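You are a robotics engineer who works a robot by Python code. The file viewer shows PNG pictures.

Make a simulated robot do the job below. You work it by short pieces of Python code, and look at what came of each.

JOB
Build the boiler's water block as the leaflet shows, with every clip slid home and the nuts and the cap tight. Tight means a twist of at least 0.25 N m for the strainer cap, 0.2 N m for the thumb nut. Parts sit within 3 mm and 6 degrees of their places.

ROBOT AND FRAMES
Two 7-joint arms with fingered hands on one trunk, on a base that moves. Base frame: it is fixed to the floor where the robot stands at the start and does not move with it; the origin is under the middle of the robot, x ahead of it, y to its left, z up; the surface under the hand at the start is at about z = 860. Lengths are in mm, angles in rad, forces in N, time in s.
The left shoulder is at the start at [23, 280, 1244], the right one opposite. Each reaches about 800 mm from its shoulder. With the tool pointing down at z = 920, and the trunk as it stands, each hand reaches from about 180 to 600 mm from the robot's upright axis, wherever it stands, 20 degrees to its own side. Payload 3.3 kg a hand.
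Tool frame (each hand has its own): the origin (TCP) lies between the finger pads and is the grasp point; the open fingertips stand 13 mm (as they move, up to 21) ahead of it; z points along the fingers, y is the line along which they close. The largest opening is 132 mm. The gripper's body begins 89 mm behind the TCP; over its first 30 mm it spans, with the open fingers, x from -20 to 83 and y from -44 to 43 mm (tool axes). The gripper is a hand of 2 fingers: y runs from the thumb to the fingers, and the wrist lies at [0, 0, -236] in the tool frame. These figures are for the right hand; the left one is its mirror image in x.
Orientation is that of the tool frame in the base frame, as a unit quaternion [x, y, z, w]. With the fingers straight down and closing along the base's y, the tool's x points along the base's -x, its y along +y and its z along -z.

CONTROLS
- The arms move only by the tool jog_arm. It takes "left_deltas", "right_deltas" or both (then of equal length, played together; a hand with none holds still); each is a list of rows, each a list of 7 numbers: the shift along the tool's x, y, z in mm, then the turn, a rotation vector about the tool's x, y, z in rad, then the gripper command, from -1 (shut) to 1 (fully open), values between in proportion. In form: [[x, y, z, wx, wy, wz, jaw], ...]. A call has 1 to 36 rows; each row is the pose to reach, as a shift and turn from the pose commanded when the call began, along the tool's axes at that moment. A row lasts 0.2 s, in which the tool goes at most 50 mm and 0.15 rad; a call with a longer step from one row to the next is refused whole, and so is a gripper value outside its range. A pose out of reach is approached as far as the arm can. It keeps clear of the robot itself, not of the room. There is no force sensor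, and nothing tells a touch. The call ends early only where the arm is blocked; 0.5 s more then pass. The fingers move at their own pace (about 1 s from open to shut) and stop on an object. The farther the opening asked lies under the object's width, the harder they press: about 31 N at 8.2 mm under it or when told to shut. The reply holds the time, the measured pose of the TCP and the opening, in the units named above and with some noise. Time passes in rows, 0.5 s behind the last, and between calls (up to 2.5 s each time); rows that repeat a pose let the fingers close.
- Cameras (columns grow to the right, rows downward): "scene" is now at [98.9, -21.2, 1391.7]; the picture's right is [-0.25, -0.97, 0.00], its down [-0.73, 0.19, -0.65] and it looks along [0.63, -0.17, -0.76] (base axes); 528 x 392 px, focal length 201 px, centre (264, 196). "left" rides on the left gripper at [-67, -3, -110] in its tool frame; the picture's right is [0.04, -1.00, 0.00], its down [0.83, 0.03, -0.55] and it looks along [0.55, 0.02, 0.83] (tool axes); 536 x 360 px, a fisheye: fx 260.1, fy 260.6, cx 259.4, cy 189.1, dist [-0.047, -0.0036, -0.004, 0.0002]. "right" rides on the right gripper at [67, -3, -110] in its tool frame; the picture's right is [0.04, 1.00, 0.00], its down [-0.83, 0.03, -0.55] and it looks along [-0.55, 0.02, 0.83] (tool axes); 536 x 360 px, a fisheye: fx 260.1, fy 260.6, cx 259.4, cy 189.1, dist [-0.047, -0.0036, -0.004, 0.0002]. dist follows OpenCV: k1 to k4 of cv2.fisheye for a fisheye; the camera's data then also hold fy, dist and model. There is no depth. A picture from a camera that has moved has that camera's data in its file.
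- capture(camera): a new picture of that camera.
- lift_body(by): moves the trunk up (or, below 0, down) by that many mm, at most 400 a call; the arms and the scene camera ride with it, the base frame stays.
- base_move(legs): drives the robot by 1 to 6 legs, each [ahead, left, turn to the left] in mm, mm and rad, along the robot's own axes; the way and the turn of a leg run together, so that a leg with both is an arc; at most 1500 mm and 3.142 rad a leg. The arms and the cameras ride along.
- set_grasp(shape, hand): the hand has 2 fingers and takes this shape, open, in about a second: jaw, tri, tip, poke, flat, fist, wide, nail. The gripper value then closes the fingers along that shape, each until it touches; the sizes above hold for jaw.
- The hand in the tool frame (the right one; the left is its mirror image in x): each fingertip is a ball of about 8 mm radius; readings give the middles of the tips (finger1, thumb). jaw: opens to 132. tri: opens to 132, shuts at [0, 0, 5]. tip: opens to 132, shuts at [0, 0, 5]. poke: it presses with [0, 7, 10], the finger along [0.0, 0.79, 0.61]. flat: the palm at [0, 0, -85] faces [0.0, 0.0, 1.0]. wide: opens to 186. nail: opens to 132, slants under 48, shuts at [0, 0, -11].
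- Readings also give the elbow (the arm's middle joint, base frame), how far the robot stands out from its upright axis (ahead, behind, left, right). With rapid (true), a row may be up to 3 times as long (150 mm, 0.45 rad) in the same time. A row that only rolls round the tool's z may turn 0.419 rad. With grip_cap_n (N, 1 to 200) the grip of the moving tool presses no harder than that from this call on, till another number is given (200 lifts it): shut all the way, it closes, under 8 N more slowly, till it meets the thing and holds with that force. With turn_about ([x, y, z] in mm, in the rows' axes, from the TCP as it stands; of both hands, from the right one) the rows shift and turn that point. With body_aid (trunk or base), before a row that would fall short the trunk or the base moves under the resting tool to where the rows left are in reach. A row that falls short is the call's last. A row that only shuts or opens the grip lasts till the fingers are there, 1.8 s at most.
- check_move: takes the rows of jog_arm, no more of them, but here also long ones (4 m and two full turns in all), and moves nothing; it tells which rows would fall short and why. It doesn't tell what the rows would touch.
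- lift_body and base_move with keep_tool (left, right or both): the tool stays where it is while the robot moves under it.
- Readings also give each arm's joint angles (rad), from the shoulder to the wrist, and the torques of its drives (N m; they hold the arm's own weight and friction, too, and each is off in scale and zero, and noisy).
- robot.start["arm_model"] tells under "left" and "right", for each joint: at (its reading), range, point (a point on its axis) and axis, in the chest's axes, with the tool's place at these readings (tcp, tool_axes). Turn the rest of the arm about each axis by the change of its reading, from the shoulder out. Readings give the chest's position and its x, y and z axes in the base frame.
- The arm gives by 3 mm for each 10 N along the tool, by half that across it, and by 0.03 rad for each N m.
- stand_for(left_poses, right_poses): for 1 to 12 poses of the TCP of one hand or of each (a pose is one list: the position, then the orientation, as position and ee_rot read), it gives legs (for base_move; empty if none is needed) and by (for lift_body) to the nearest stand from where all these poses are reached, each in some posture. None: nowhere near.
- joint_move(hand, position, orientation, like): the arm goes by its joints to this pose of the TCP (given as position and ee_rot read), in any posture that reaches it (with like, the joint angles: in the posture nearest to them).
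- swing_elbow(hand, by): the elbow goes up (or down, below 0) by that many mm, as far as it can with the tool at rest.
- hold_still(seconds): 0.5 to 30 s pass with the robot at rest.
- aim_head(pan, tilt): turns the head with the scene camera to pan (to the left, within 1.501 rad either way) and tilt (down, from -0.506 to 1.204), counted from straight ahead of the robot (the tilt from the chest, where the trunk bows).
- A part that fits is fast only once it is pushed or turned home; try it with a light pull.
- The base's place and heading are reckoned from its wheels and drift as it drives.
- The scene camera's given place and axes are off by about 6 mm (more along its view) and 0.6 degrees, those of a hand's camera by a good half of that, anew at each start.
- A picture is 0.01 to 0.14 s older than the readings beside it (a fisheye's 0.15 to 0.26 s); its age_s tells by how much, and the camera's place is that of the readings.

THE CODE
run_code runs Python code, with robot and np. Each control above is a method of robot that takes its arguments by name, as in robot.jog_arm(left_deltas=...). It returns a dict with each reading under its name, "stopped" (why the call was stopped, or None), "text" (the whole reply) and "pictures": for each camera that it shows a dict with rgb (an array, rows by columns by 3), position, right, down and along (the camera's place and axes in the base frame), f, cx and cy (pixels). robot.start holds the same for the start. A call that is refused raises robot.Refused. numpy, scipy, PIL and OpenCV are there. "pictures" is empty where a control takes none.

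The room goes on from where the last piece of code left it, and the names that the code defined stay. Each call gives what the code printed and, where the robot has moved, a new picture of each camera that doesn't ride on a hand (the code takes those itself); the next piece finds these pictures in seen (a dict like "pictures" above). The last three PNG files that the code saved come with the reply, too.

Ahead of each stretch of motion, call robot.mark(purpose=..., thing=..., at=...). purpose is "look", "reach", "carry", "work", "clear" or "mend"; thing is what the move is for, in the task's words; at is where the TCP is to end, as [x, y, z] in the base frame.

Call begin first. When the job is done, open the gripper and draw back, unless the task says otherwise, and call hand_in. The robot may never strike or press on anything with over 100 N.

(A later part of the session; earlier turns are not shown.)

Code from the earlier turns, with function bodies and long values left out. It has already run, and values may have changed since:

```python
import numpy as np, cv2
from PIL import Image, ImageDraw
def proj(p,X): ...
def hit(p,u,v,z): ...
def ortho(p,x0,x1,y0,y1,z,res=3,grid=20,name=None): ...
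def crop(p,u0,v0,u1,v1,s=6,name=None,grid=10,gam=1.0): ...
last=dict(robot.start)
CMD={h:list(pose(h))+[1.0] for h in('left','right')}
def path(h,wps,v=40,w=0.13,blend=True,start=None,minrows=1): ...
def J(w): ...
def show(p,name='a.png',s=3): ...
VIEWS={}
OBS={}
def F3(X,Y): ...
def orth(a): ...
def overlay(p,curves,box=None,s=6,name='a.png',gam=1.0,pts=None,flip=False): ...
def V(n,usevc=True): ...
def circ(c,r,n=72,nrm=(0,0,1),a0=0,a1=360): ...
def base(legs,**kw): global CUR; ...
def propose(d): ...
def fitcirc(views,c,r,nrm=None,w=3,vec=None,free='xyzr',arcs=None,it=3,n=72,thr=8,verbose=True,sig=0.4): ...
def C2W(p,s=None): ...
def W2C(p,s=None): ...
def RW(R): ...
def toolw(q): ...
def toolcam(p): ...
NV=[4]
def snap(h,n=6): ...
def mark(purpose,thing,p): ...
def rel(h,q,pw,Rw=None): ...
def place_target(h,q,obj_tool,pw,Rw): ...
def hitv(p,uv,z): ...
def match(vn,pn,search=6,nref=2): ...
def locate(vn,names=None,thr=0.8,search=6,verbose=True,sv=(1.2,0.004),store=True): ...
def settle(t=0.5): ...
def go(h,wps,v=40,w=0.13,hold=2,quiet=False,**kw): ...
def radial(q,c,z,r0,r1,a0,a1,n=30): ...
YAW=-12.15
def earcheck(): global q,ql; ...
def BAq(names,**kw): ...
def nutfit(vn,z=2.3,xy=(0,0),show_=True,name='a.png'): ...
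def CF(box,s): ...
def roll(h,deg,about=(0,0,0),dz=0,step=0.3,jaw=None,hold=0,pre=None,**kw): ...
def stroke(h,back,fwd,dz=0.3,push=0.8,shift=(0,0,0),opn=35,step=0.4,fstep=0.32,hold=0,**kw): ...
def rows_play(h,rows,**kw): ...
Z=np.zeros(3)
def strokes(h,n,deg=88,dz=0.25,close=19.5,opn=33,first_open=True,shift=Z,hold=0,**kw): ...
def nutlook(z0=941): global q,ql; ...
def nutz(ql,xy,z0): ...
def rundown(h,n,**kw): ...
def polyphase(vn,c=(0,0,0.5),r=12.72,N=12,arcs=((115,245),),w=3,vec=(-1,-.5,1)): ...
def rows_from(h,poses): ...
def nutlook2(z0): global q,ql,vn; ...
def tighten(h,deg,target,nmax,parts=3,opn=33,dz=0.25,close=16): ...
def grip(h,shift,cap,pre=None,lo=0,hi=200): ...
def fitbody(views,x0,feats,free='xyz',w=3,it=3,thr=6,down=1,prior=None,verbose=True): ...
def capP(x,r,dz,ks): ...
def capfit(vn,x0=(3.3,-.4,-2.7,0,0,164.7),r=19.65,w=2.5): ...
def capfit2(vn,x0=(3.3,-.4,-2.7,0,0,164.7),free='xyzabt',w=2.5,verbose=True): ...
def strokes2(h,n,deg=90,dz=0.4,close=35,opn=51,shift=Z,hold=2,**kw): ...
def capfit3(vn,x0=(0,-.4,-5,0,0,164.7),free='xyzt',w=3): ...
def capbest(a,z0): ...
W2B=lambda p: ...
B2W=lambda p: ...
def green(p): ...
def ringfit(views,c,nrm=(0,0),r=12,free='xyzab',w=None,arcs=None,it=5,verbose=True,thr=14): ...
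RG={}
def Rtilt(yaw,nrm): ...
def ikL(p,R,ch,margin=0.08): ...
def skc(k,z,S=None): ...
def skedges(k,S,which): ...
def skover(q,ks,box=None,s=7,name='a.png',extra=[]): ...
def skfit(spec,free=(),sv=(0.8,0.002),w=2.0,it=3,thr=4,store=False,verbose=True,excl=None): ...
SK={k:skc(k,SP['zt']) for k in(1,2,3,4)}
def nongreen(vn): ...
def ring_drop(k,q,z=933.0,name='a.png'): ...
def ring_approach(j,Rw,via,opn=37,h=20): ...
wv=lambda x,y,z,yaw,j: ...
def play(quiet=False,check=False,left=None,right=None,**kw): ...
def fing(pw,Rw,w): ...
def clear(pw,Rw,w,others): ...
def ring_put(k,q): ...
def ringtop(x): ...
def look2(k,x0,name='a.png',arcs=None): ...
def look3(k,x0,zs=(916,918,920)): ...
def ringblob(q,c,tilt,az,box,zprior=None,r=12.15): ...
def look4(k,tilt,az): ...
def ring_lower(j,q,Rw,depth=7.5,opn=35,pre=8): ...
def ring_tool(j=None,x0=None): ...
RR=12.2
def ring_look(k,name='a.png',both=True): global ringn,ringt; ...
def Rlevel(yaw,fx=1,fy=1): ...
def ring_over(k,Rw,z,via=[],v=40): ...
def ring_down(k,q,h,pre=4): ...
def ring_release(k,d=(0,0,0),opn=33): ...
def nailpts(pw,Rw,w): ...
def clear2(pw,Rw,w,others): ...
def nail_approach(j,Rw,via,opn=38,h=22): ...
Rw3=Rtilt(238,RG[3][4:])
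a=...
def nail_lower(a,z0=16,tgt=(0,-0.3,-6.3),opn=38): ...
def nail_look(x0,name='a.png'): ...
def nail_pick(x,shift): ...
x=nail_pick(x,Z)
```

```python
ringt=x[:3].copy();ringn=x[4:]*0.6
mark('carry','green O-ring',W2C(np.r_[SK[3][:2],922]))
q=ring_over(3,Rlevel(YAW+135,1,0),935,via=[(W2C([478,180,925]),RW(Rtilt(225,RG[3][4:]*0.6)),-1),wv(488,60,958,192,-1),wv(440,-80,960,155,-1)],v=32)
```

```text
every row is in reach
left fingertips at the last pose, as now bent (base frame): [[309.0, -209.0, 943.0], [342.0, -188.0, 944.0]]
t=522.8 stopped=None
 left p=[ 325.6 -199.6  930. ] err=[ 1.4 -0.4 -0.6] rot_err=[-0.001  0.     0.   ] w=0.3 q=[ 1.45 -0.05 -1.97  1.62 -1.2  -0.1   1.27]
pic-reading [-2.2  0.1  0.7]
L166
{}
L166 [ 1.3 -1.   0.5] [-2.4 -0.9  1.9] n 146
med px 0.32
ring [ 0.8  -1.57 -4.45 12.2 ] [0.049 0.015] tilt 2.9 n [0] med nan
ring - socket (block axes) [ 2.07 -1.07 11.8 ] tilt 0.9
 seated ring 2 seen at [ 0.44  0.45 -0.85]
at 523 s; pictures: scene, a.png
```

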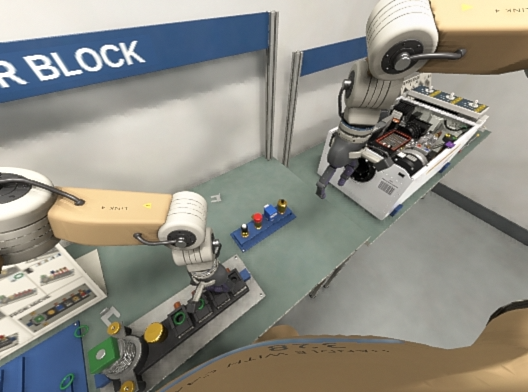

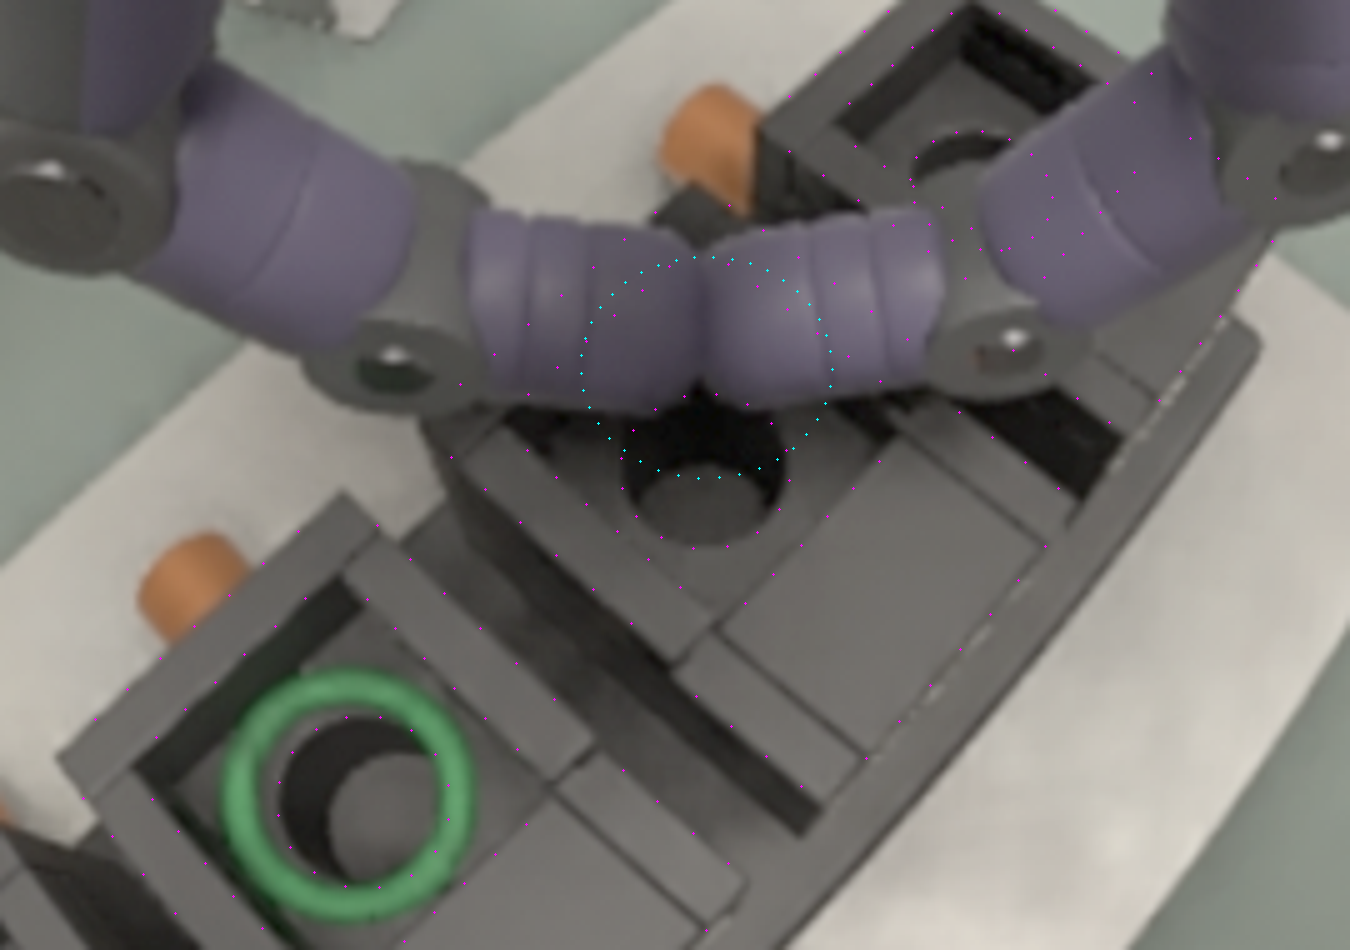

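```python
s=snap('scene');qs=locate(s)
crop(qs,40,290,130,392,s=11,grid=10).save('a.png')
print(hit(qs,80,332,866))
ortho(qs,480,620,40,200,865,res=6,grid=10,name='b.png');
```

```text
S167
S167 corr [0.1 0.1 0.1] [ 0.9 -1.   1. ] scrFR:0.2 scrNR:0.1
[535.883 106.372 866.   ]
at 523 s; pictures: a.png, b.png
```

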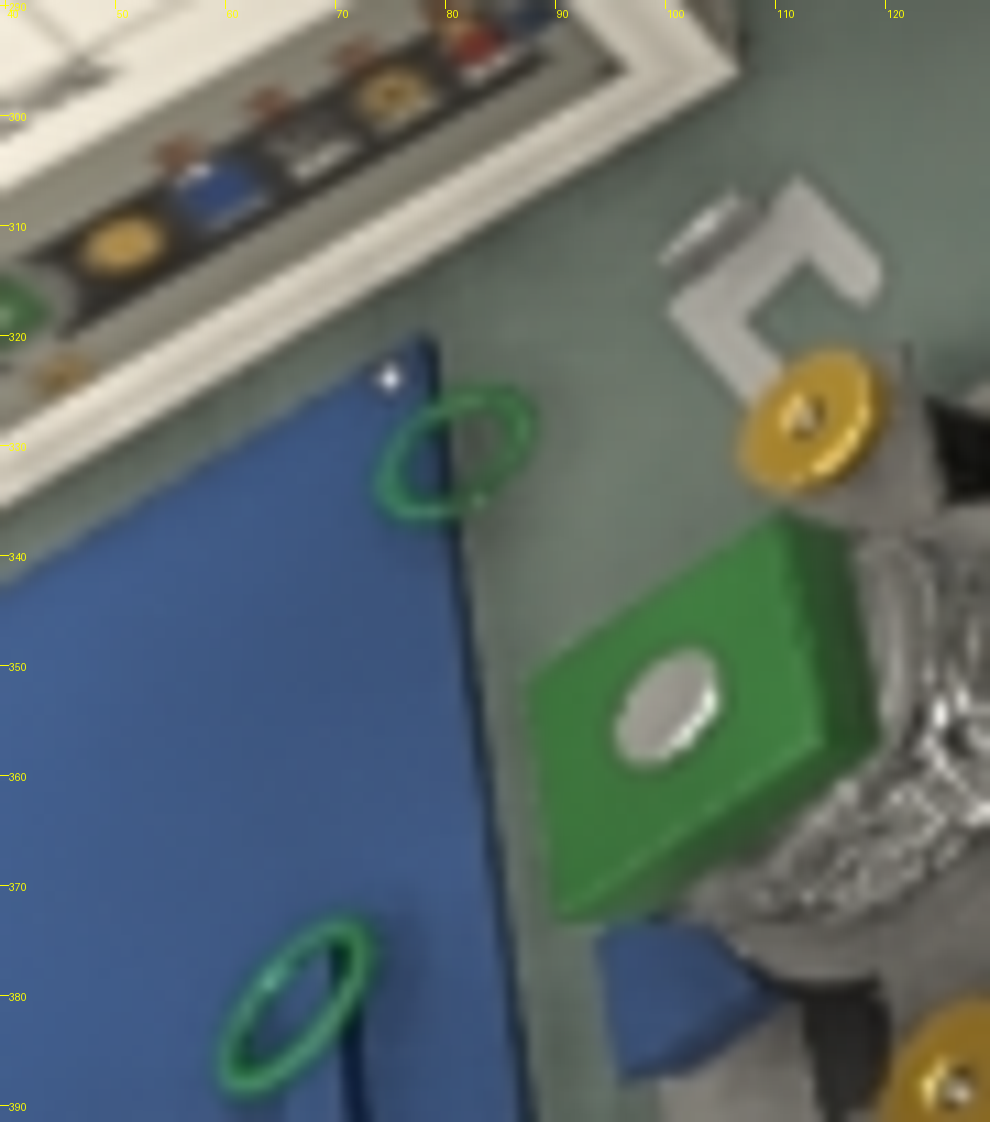

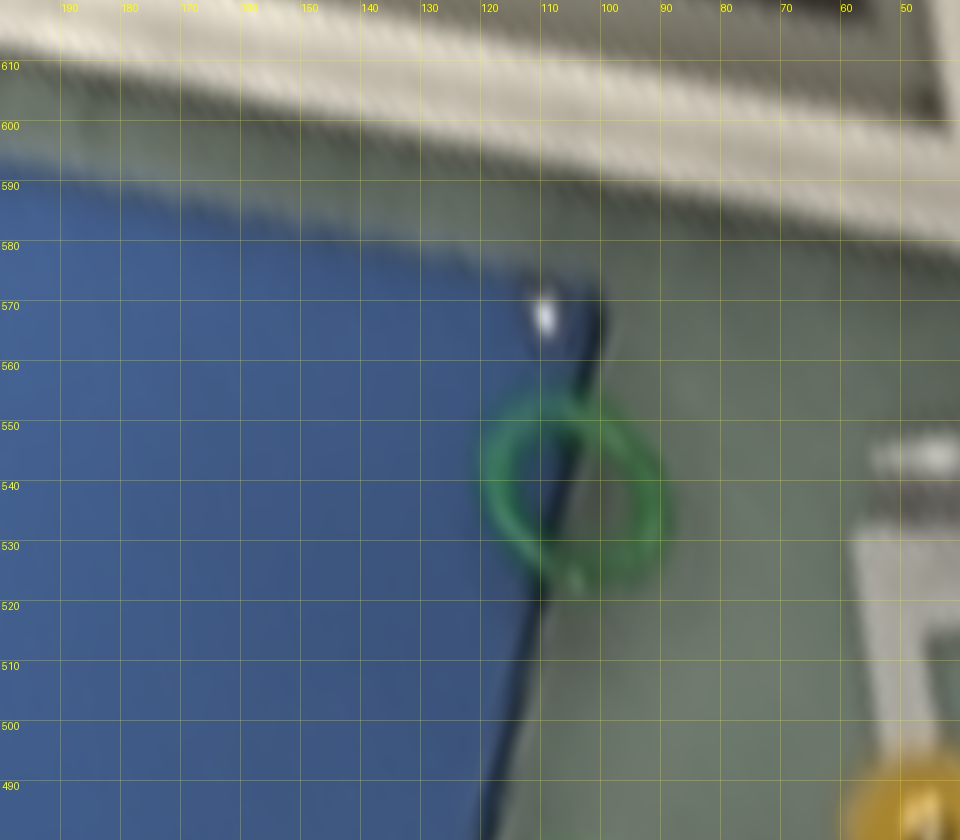

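```python
mark('mend','green O-ring',W2C([538,105,862]))
wps=[wv(335,-180,955,128,J(10)),wv(450,-70,965,160,J(38)),wv(520,50,935,192,J(38)),wv(538,105,892,200,J(38))]
play(left=path('left',wps+[wv(538,105,858,200,J(38))]),check=True)
go('left',wps,hold=3)
a=snap('left');q=locate(a);tp,tR=toolw(q);print(tp)
x=ringfit([q],[538,105,866],(-0.07,-0.3),free='xyzab',r=RR,it=7);show(q,'a.png')
```

```text
every row is in reach
left fingertips at the last pose, as now bent (base frame): [[541.0, 99.0, 869.0], [537.0, 110.0, 871.0]]
t=527.1 stopped=None
 left p=[540.4 103.2 892.4] err=[0.4 0.4 0.4] rot_err=[-0.001  0.008 -0.003] w=35.5 q=[ 1.38  1.1  -2.05  1.75 -0.94 -0.19  1.54]
pic-reading [ 0.3 -0.5 -0.7]
L168
too few {'scrFL': array([270.14 ,  14.167])}
[538.529 105.181 892.057]
ring [537.52 102.48 866.51  12.2 ] [-0.077 -0.356] tilt 20.0 n [60] med 0.04
at 527 s; pictures: scene, a.png
```

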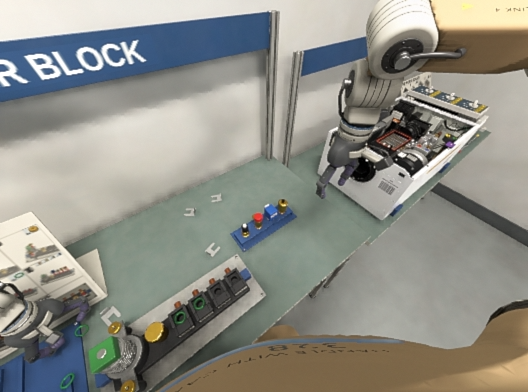

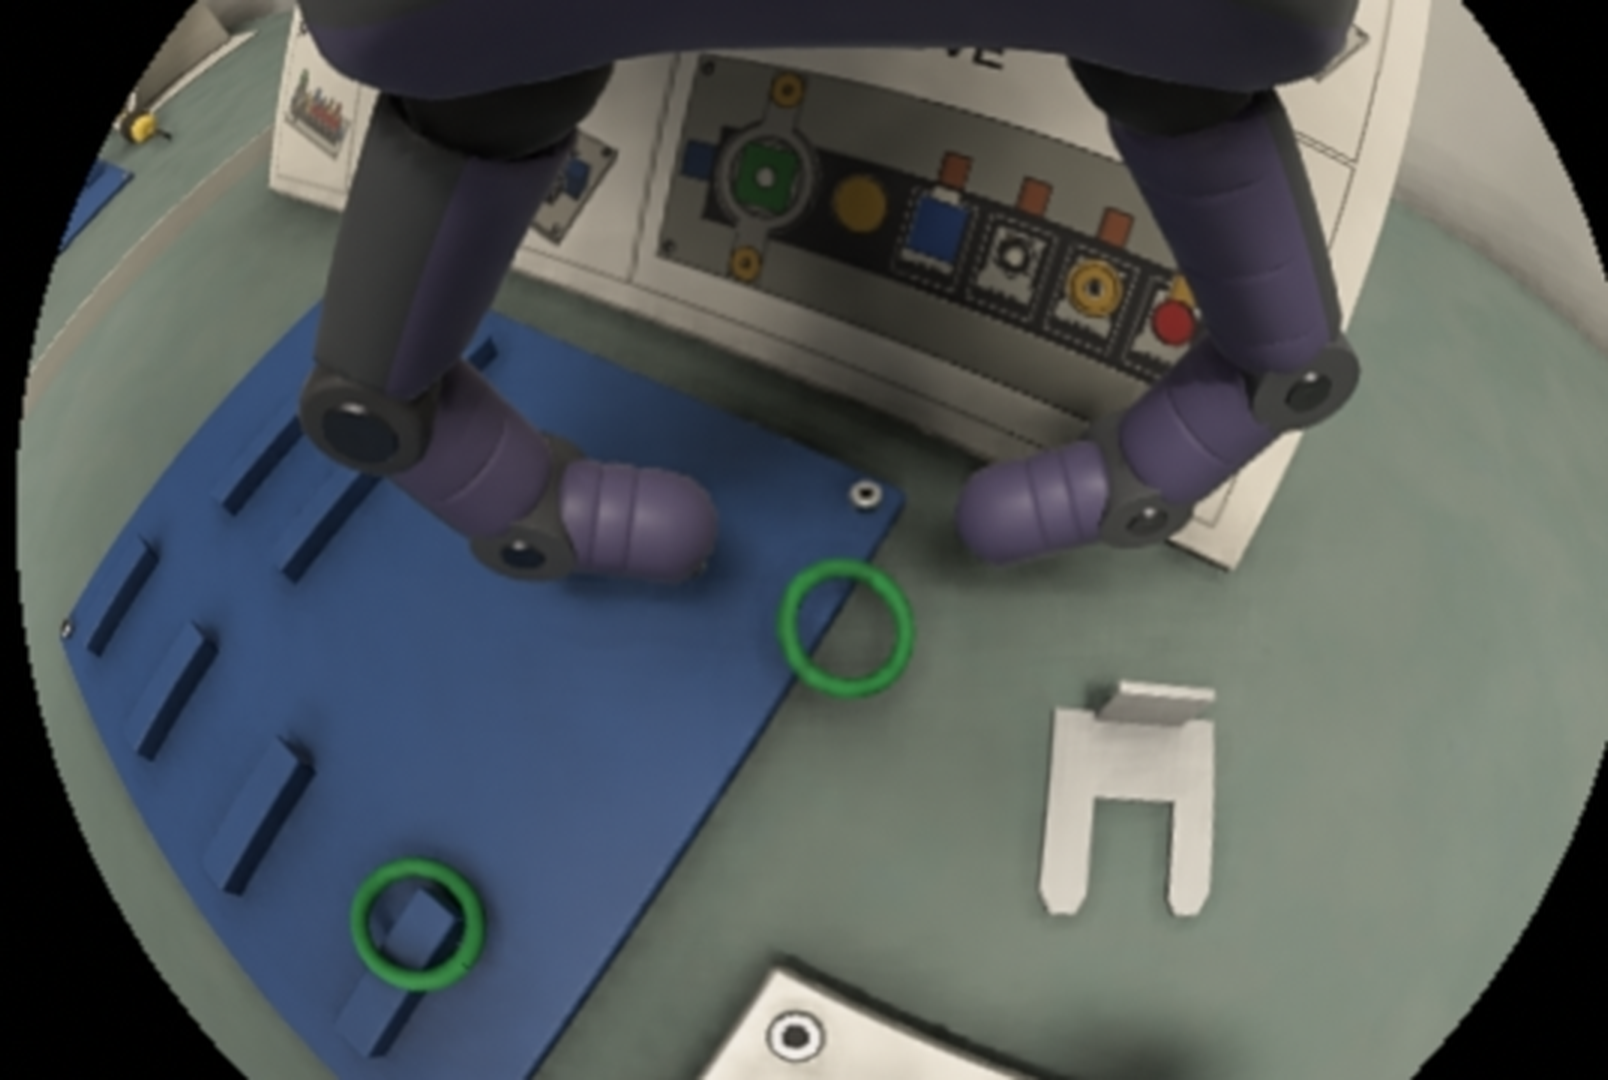

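```python
for n,c in dict(trayFR=(865,493),scrFL=(796,1036),trayNL=(67,629)).items(): OBS[('L168',n)]=F3(*c)
q=locate('L168',names=['trayNL','trayFR','scrFL']);print(toolw(q)[0])
x=ringfit([q],x[:3],x[4:],free='xyzab',r=RR,it=5);RG[3]=x
crop(q,190,155,350,215,s=10,grid=0,gam=0.6).rotate(180).save('a.png')
crop(q,125,225,325,350,s=8,grid=0,gam=0.7).rotate(180).save('b.png')
ortho(V('L162'),490,600,205,300,873,res=8,grid=10,name='c.png');
```

```text
L168 corr [ 0.3  1.  -0.8] [ 0.9  0.2 -2.5] scrFL:0.2 trayFR:0.2 trayNL:0.0
[538.835 106.13  891.229]
ring [537.81 103.45 865.68  12.2 ] [-0.078 -0.357] tilt 20.1 n [60] med 0.04
at 527 s; pictures: a.png, b.png, c.png
```

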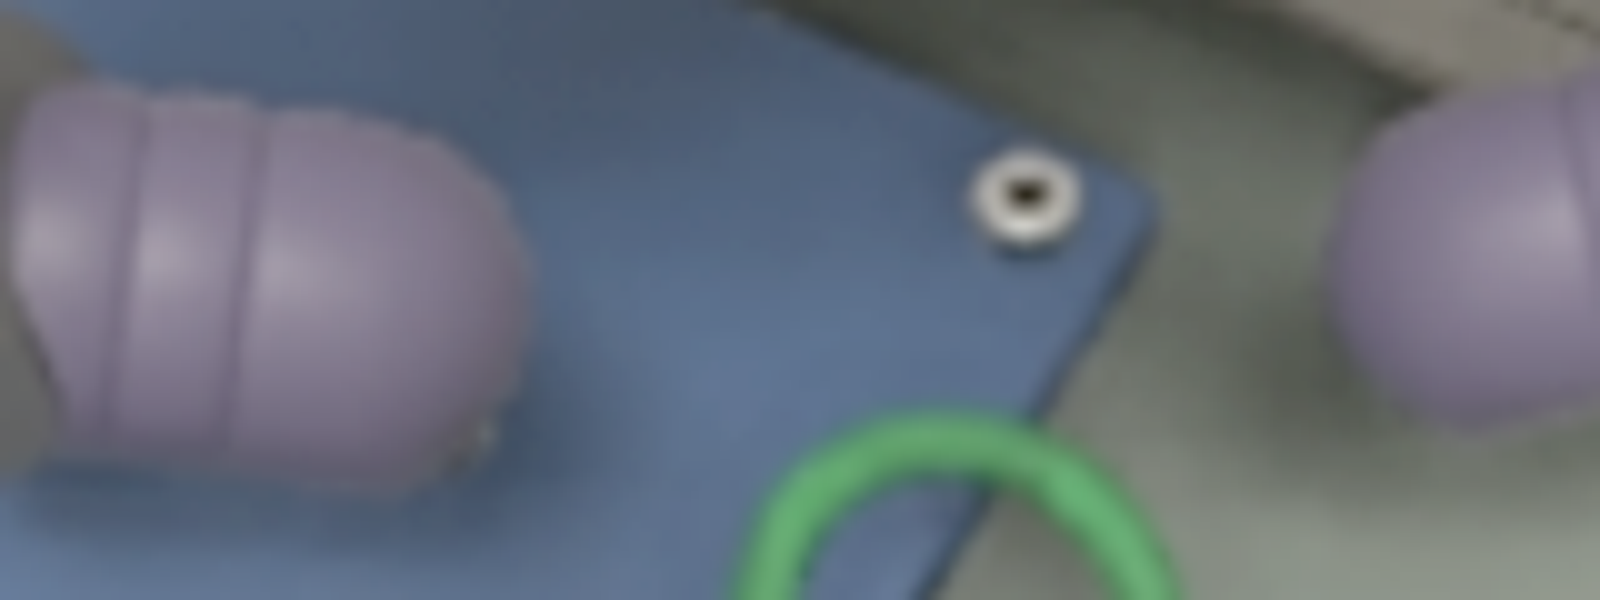

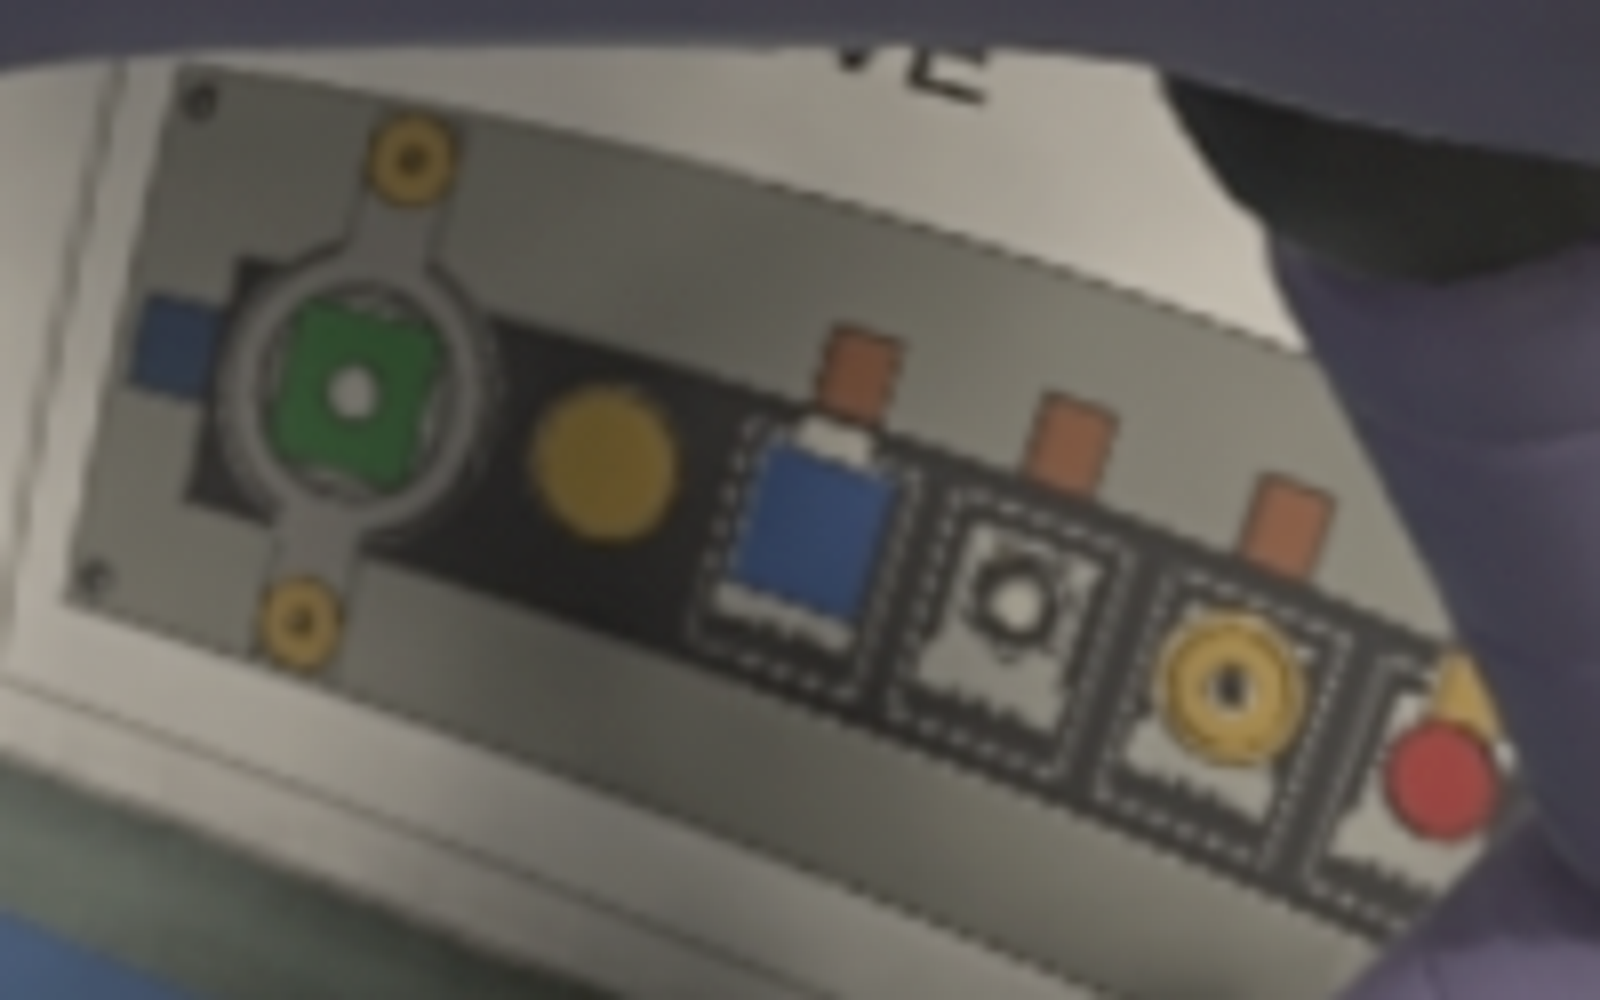

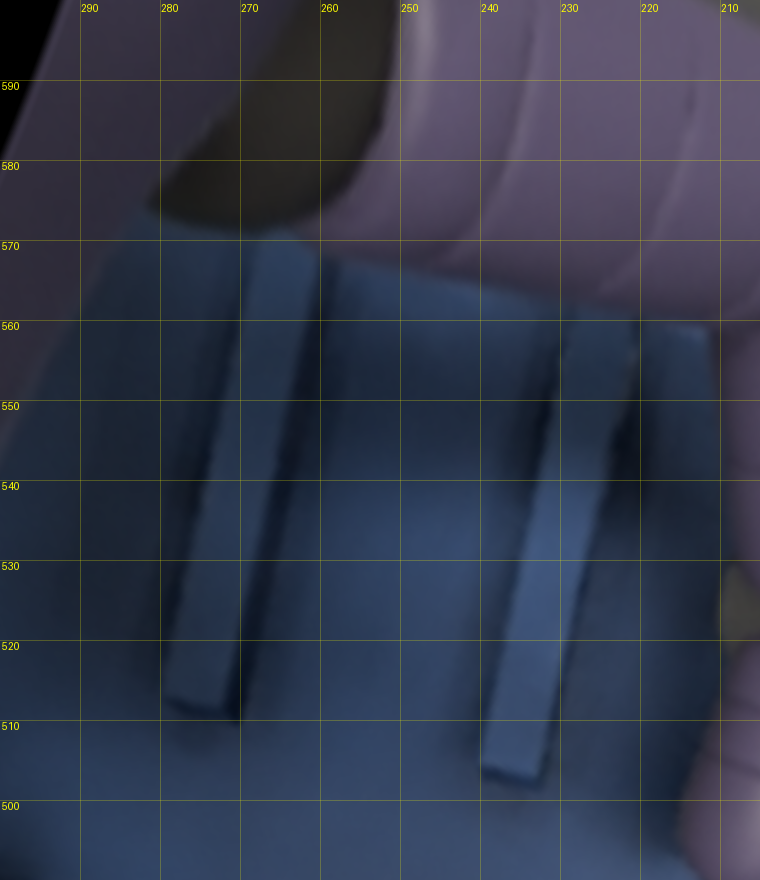

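```python
import inspect
q=V('L168');show(q,'a.png');print(toolw(q))
Image.fromarray(seen['scene']['rgb']).resize((1584,1176),Image.LANCZOS).save('b.png') if 'scene' in seen else None
```

```text
(array([538.835, 106.13 , 891.229]), array([[ 0.942,  0.336, -0.008],
       [ 0.336, -0.942, -0.001],
       [-0.008, -0.002, -1.   ]]))
at 527 s; pictures: a.png, b.png
```

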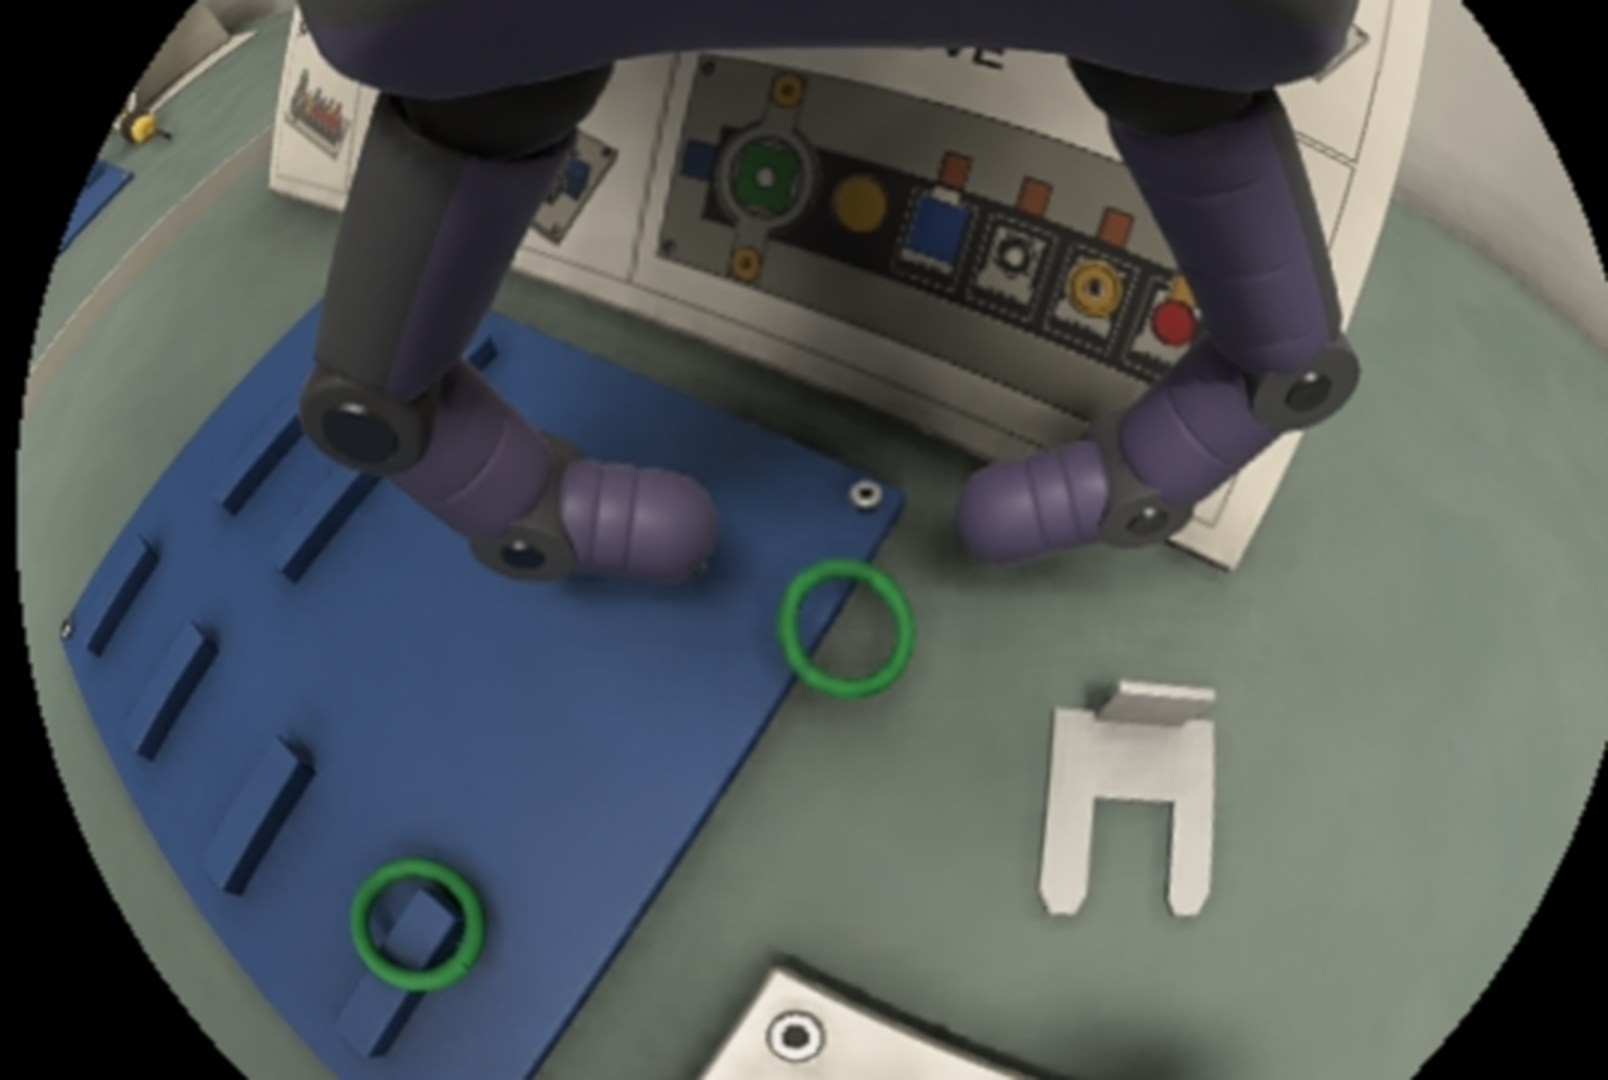

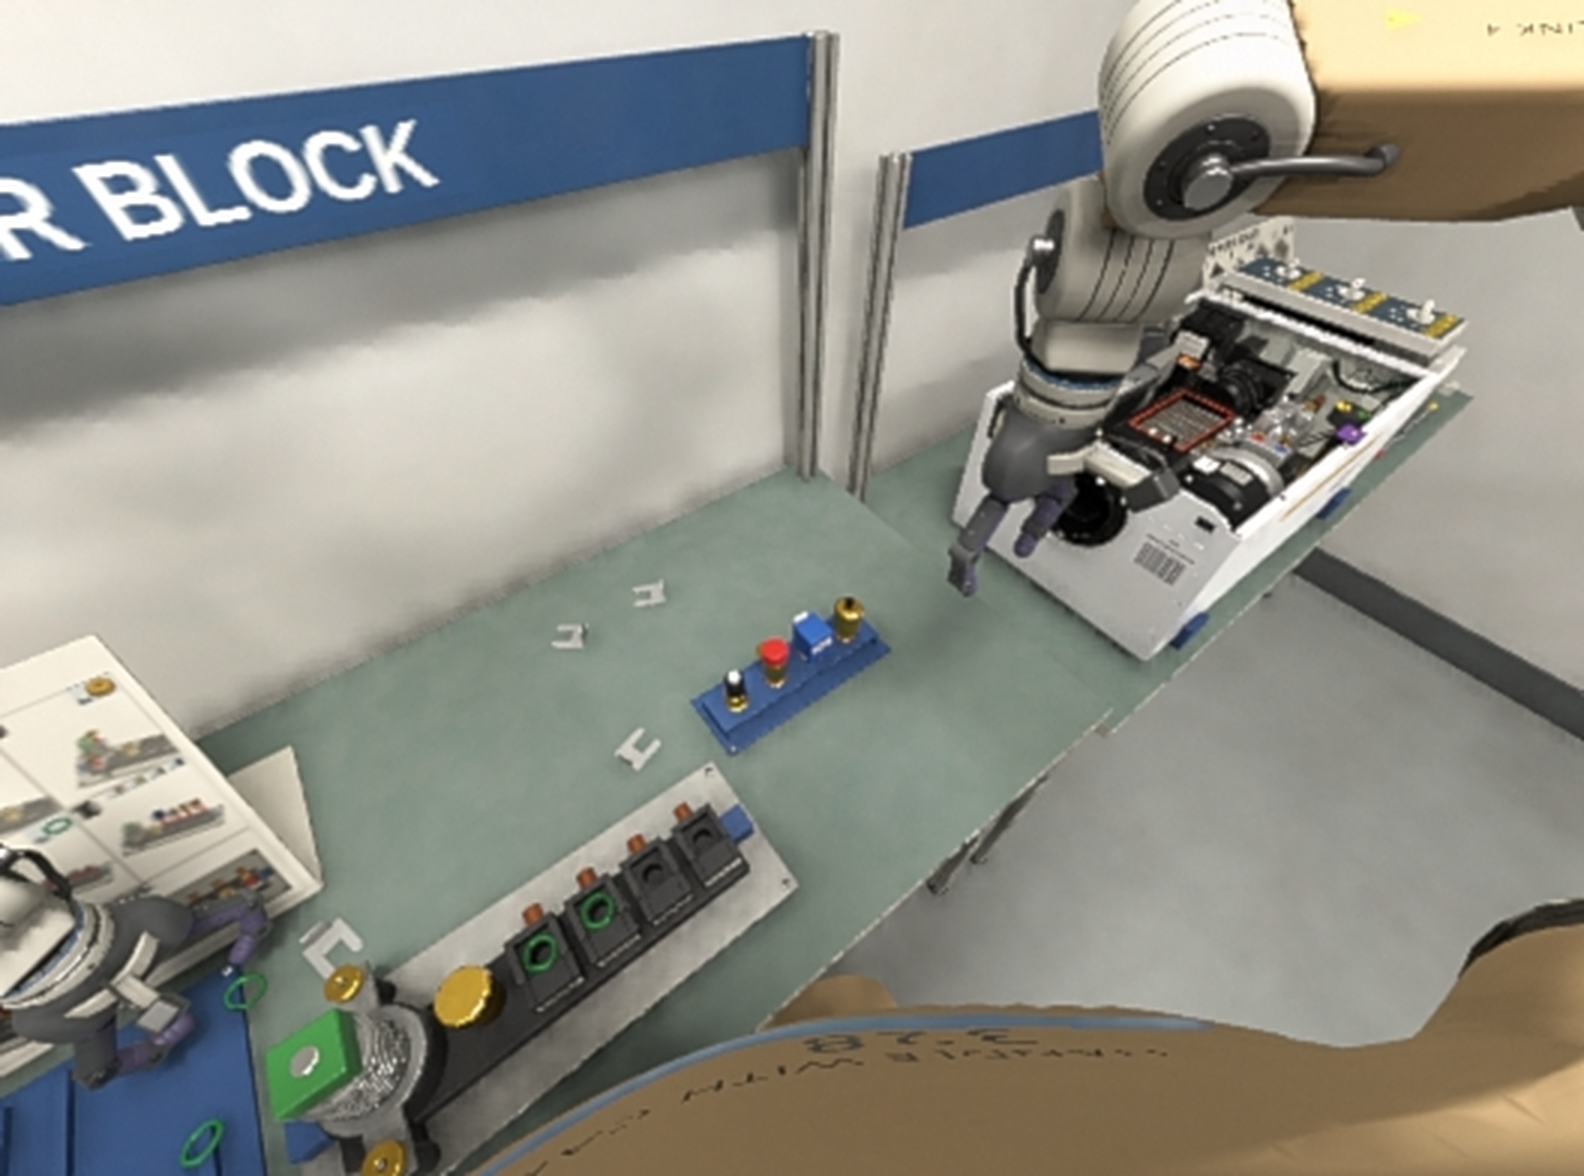

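```python
q=V('L168')
Rw=Rtilt(200,(0.036,-0.099));mid=np.array([537.5,104.2,871.6]);pw=mid+11.4*Rw[:,2]
p,R=rel('left',q,pw,Rw)
mark('mend','green O-ring',p)
wps=[(p-R[:,2]*8,R,J(38)),(p,R,J(38))]
play(left=path('left',wps),check=True)
go('left',wps,v=9,w=0.06,hold=3)
a=snap('left');q=locate(a);tp,tR=toolw(q);print(tp,tR)
ft=np.array(last['left_fingertips']);print(ft,(tp+ft@tR.T).round(1))
n=tR.T@np.r_[RG[3][4:],1];x0=np.r_[tR.T@(RG[3][:3]-tp),0,n[:2]/n[2]];print(x0.round(2))
x=nail_look(x0);show(q,'b.png')
```

```text
every row is in reach
left fingertips at the last pose, as now bent (base frame): [[548.0, 76.0, 870.0], [529.0, 126.0, 876.0]]
t=529.0 stopped=None
 left p=[539.6 101.7 862.8] err=[ 1.3 -0.2  1.8] rot_err=[ 0.001  0.003 -0.001] w=35.5 q=[ 1.3   0.95 -2.06  1.61 -0.97 -0.19  1.6 ]
pic-reading [-1.3 -1.6 -1.4]
L169
L169 corr [-0.5  1.5 -0.8] [ 0.6  2.  -3.4] scrFL:0.1 trayFR:0.1
[536.318 104.532 861.17 ] [[ 0.94   0.341 -0.032]
 [ 0.342 -0.934  0.101]
 [ 0.005 -0.106 -0.994]]
[[ -0.6  26.7 -11.6]
 [ -0.1 -27.3 -12. ]] [[545.2  78.2 869.9]
 [527.3 128.8 876. ]]
[ 1.05  1.04 -4.64  0.    0.19 -0.2 ]
pic-reading [-1.3 -1.6 -1.4]
L170
ring [ 1.01  0.99 -4.73 12.2 ] [ 0.194 -0.211] tilt 16.0 n [32] med 0.06
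[[-0.6, 26.7, -11.6], [-0.1, -27.3, -12.0]] 35.5
at 529 s; pictures: scene, a.png, b.png
```

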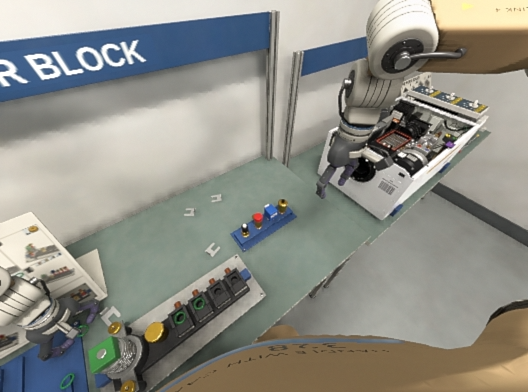

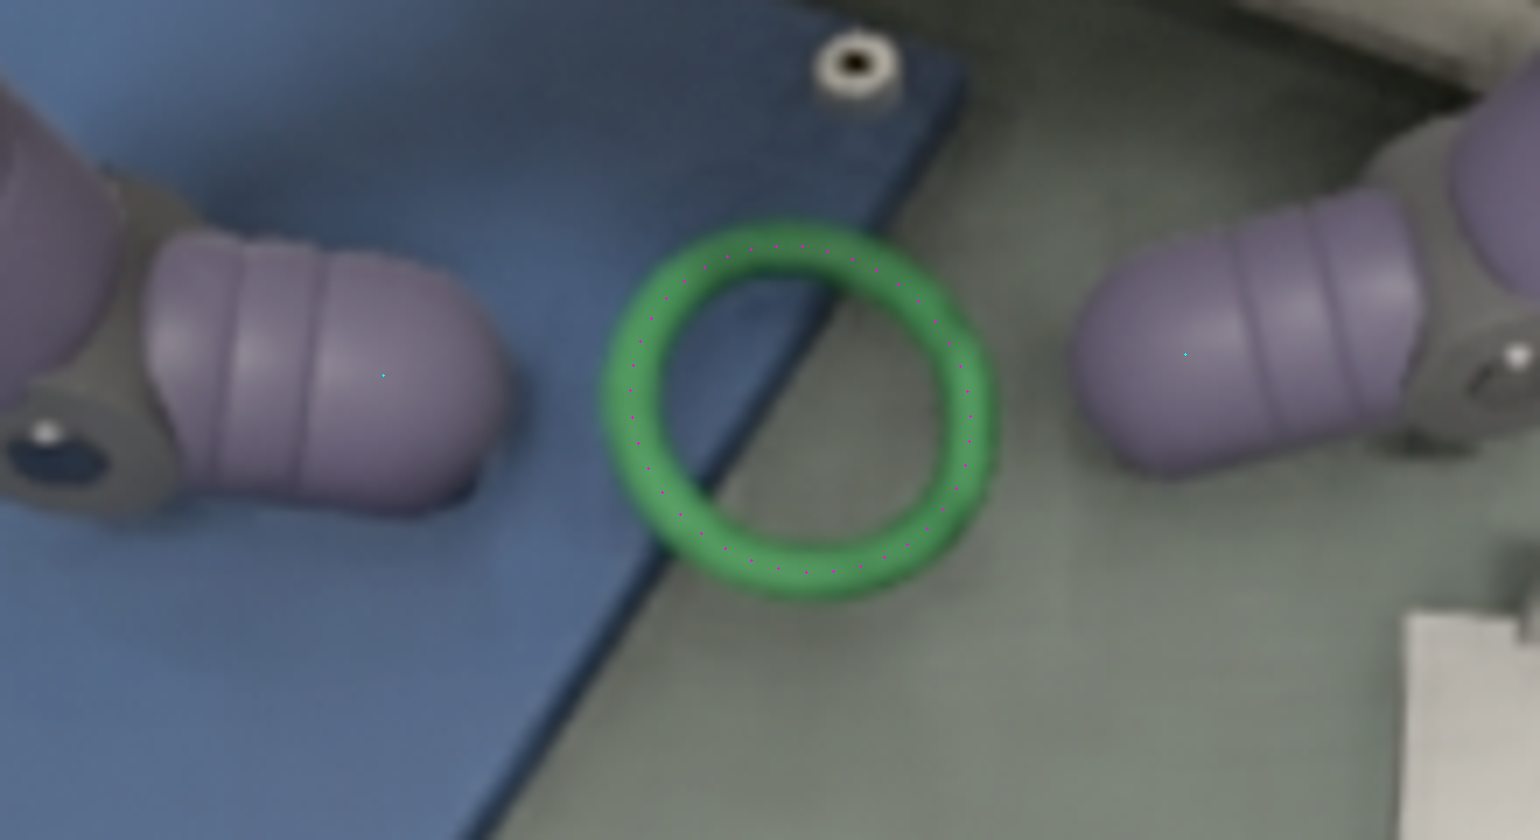

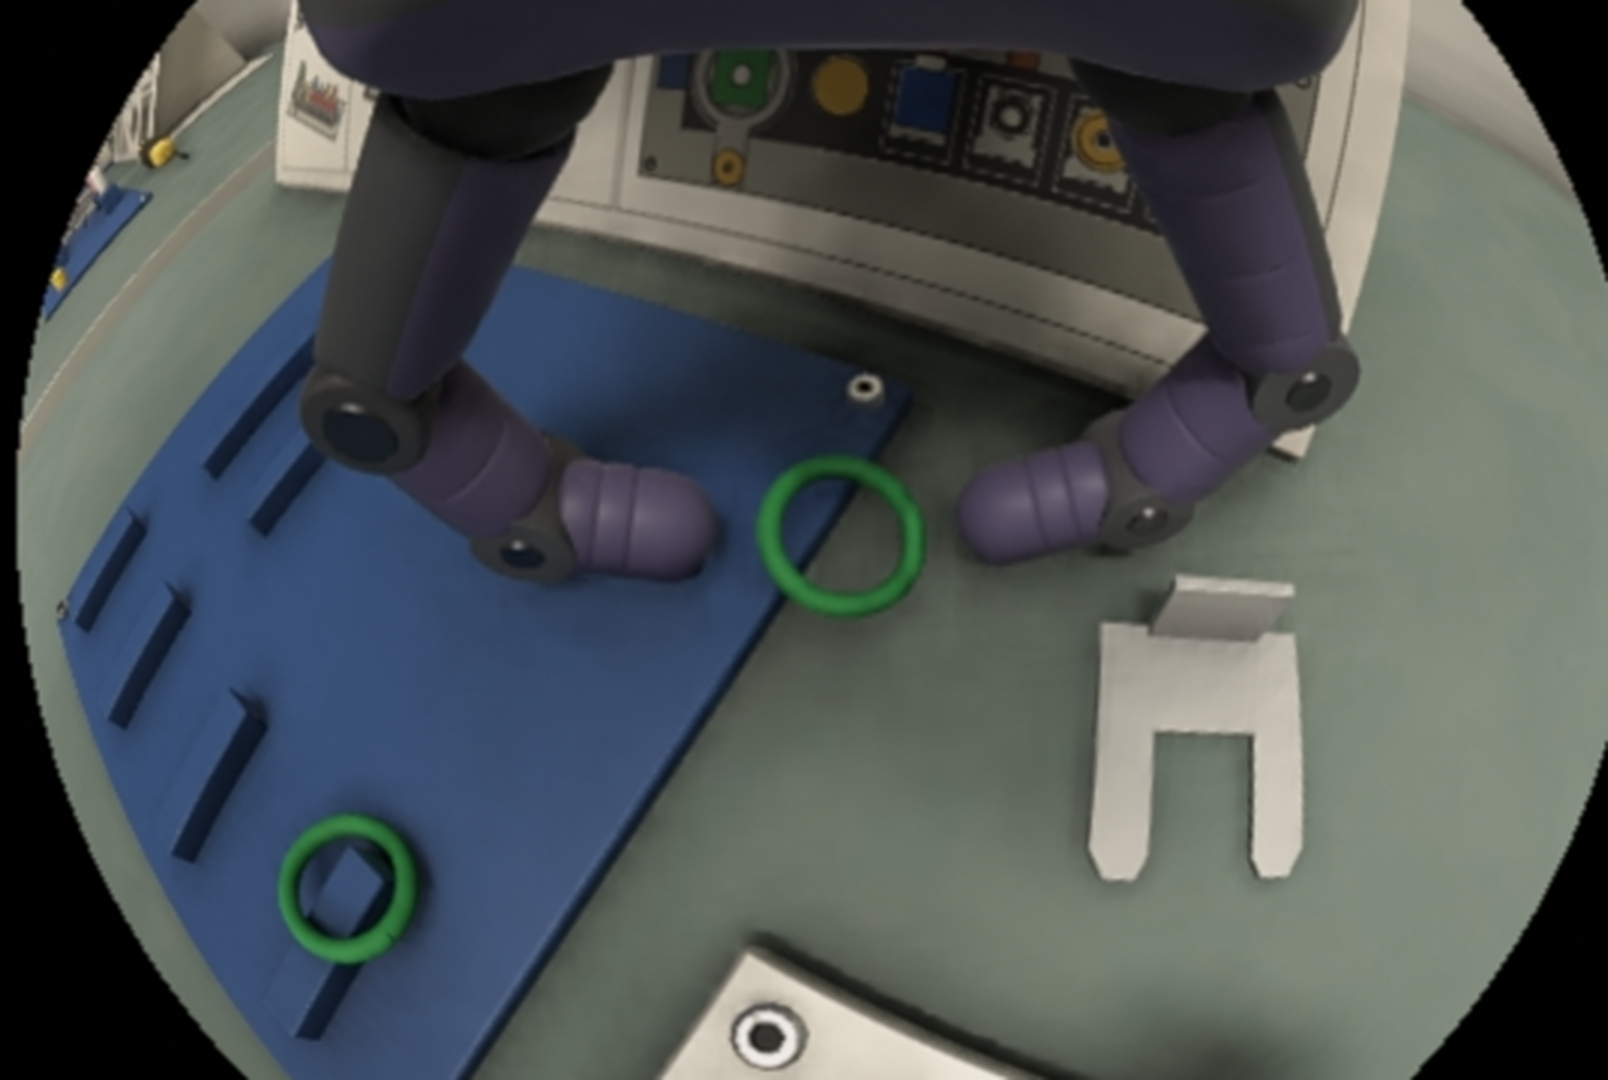

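```python
p1,R1,j1=CMD['left'];p2=p1+R1@np.array([1.2,0,0])+[0,0,-2.4]
play(left=[[p2,R1,j1]]*2+[[p2,R1,-1]]*2,grip_cap_n=4)
x=nail_look(x+[-1,0,-2,0,0,0],'b.png')
q=locate('L%d'%(NV[0]-1));tp,tR=toolw(q);ft=np.array(last['left_fingertips']);print((tp+ft@tR.T).round(1))
```

```text
t=530.9 stopped=None
 left p=[539.  103.3 860.7] err=[-0.4  0.9  2.1] rot_err=[ 0.001  0.003 -0.001] w=22.4 q=[ 1.3   0.95 -2.06  1.6  -0.96 -0.18  1.59]
pic-reading [ 0.5 -2.  -1.1]
L171
ring [ 0.53 -0.81 -6.88 12.2 ] [ 0.221 -0.244] tilt 18.2 n [32] med 0.04
[[0.8, 18.2, -10.8], [0.5, -21.0, -11.8]] 22.4
L171 corr [-0.   0.5 -1.2] [ 0.   1.3 -2.8] scrFL:0.1 trayFR:0.1
[[544.5  87.  867.7]
 [530.9 123.5 872.8]]
at 531 s; pictures: scene, b.png
```

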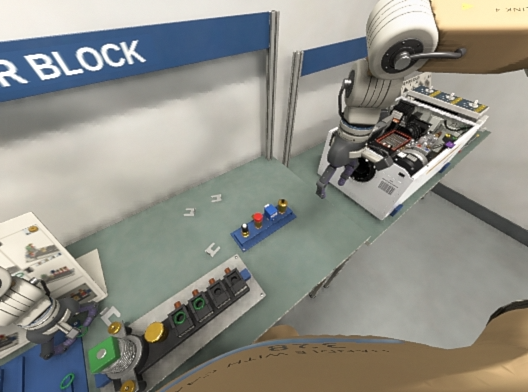

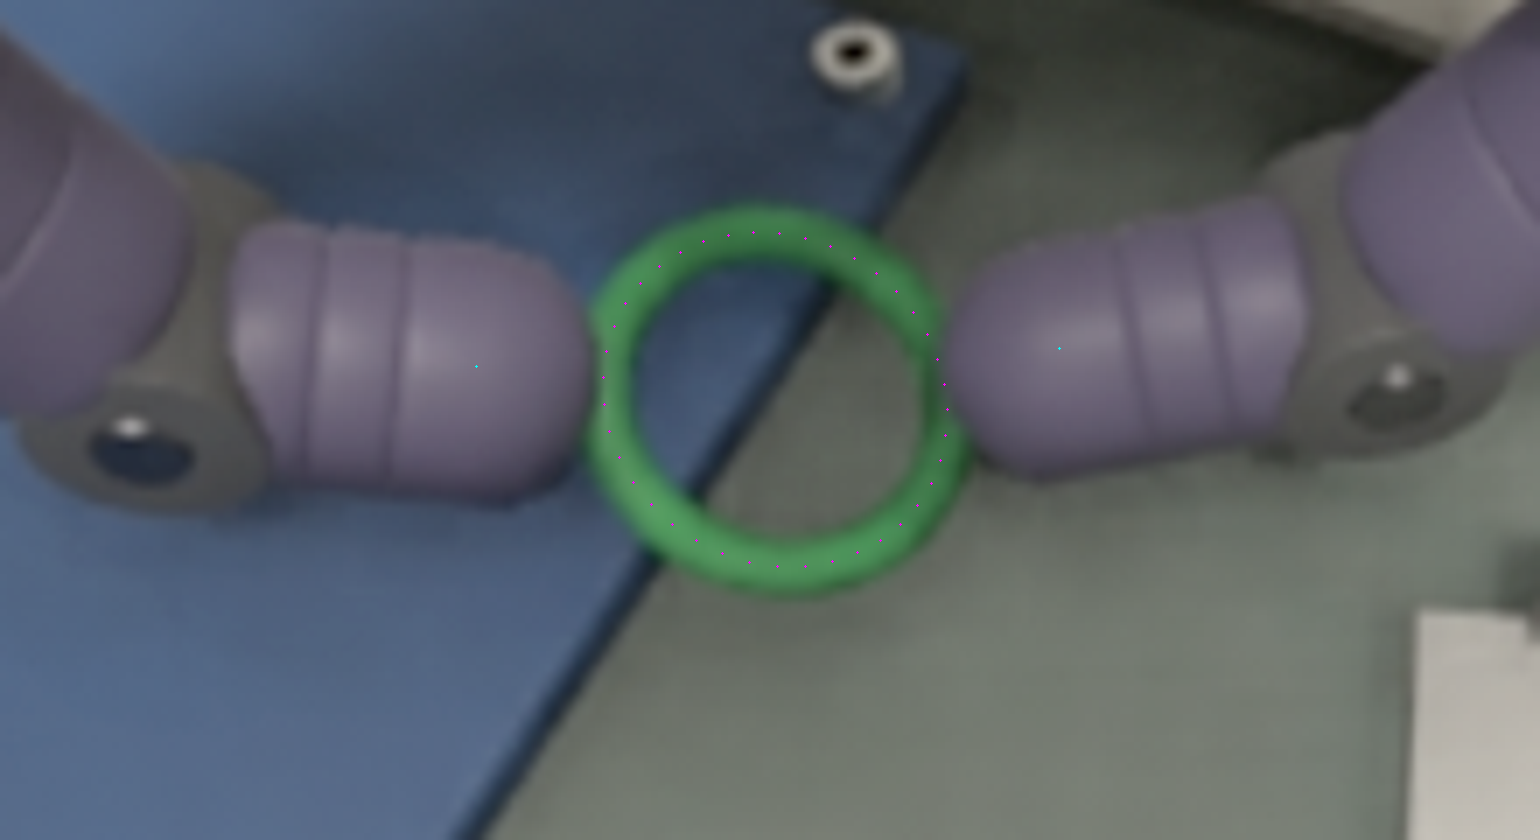

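```python
p2,R1,_=CMD['left']
mark('carry','green O-ring',W2C([517,234,870]))
play(left=[[p2+np.array([0,0,z]),R1,-1] for z in(3,8,14,19,21,21,21)])
x=nail_look(x,'b.png')
```

```text
t=532.4 stopped=None
 left p=[538.2 103.  879.1] err=[-1.2  0.6 -0.5] rot_err=[-0.001  0.001 -0.002] w=21.4 q=[ 1.36  0.98 -2.07  1.66 -1.   -0.18  1.62]
pic-reading [-0.7 -0.2 -0.4]
L172
ring [ 0.33 -0.69 -6.6  12.2 ] [ 0.217 -0.25 ] tilt 18.3 n [32] med 0.08
[[0.8, 18.2, -10.8], [0.5, -21.0, -11.8]] 21.4
at 532 s; pictures: scene, b.png
```

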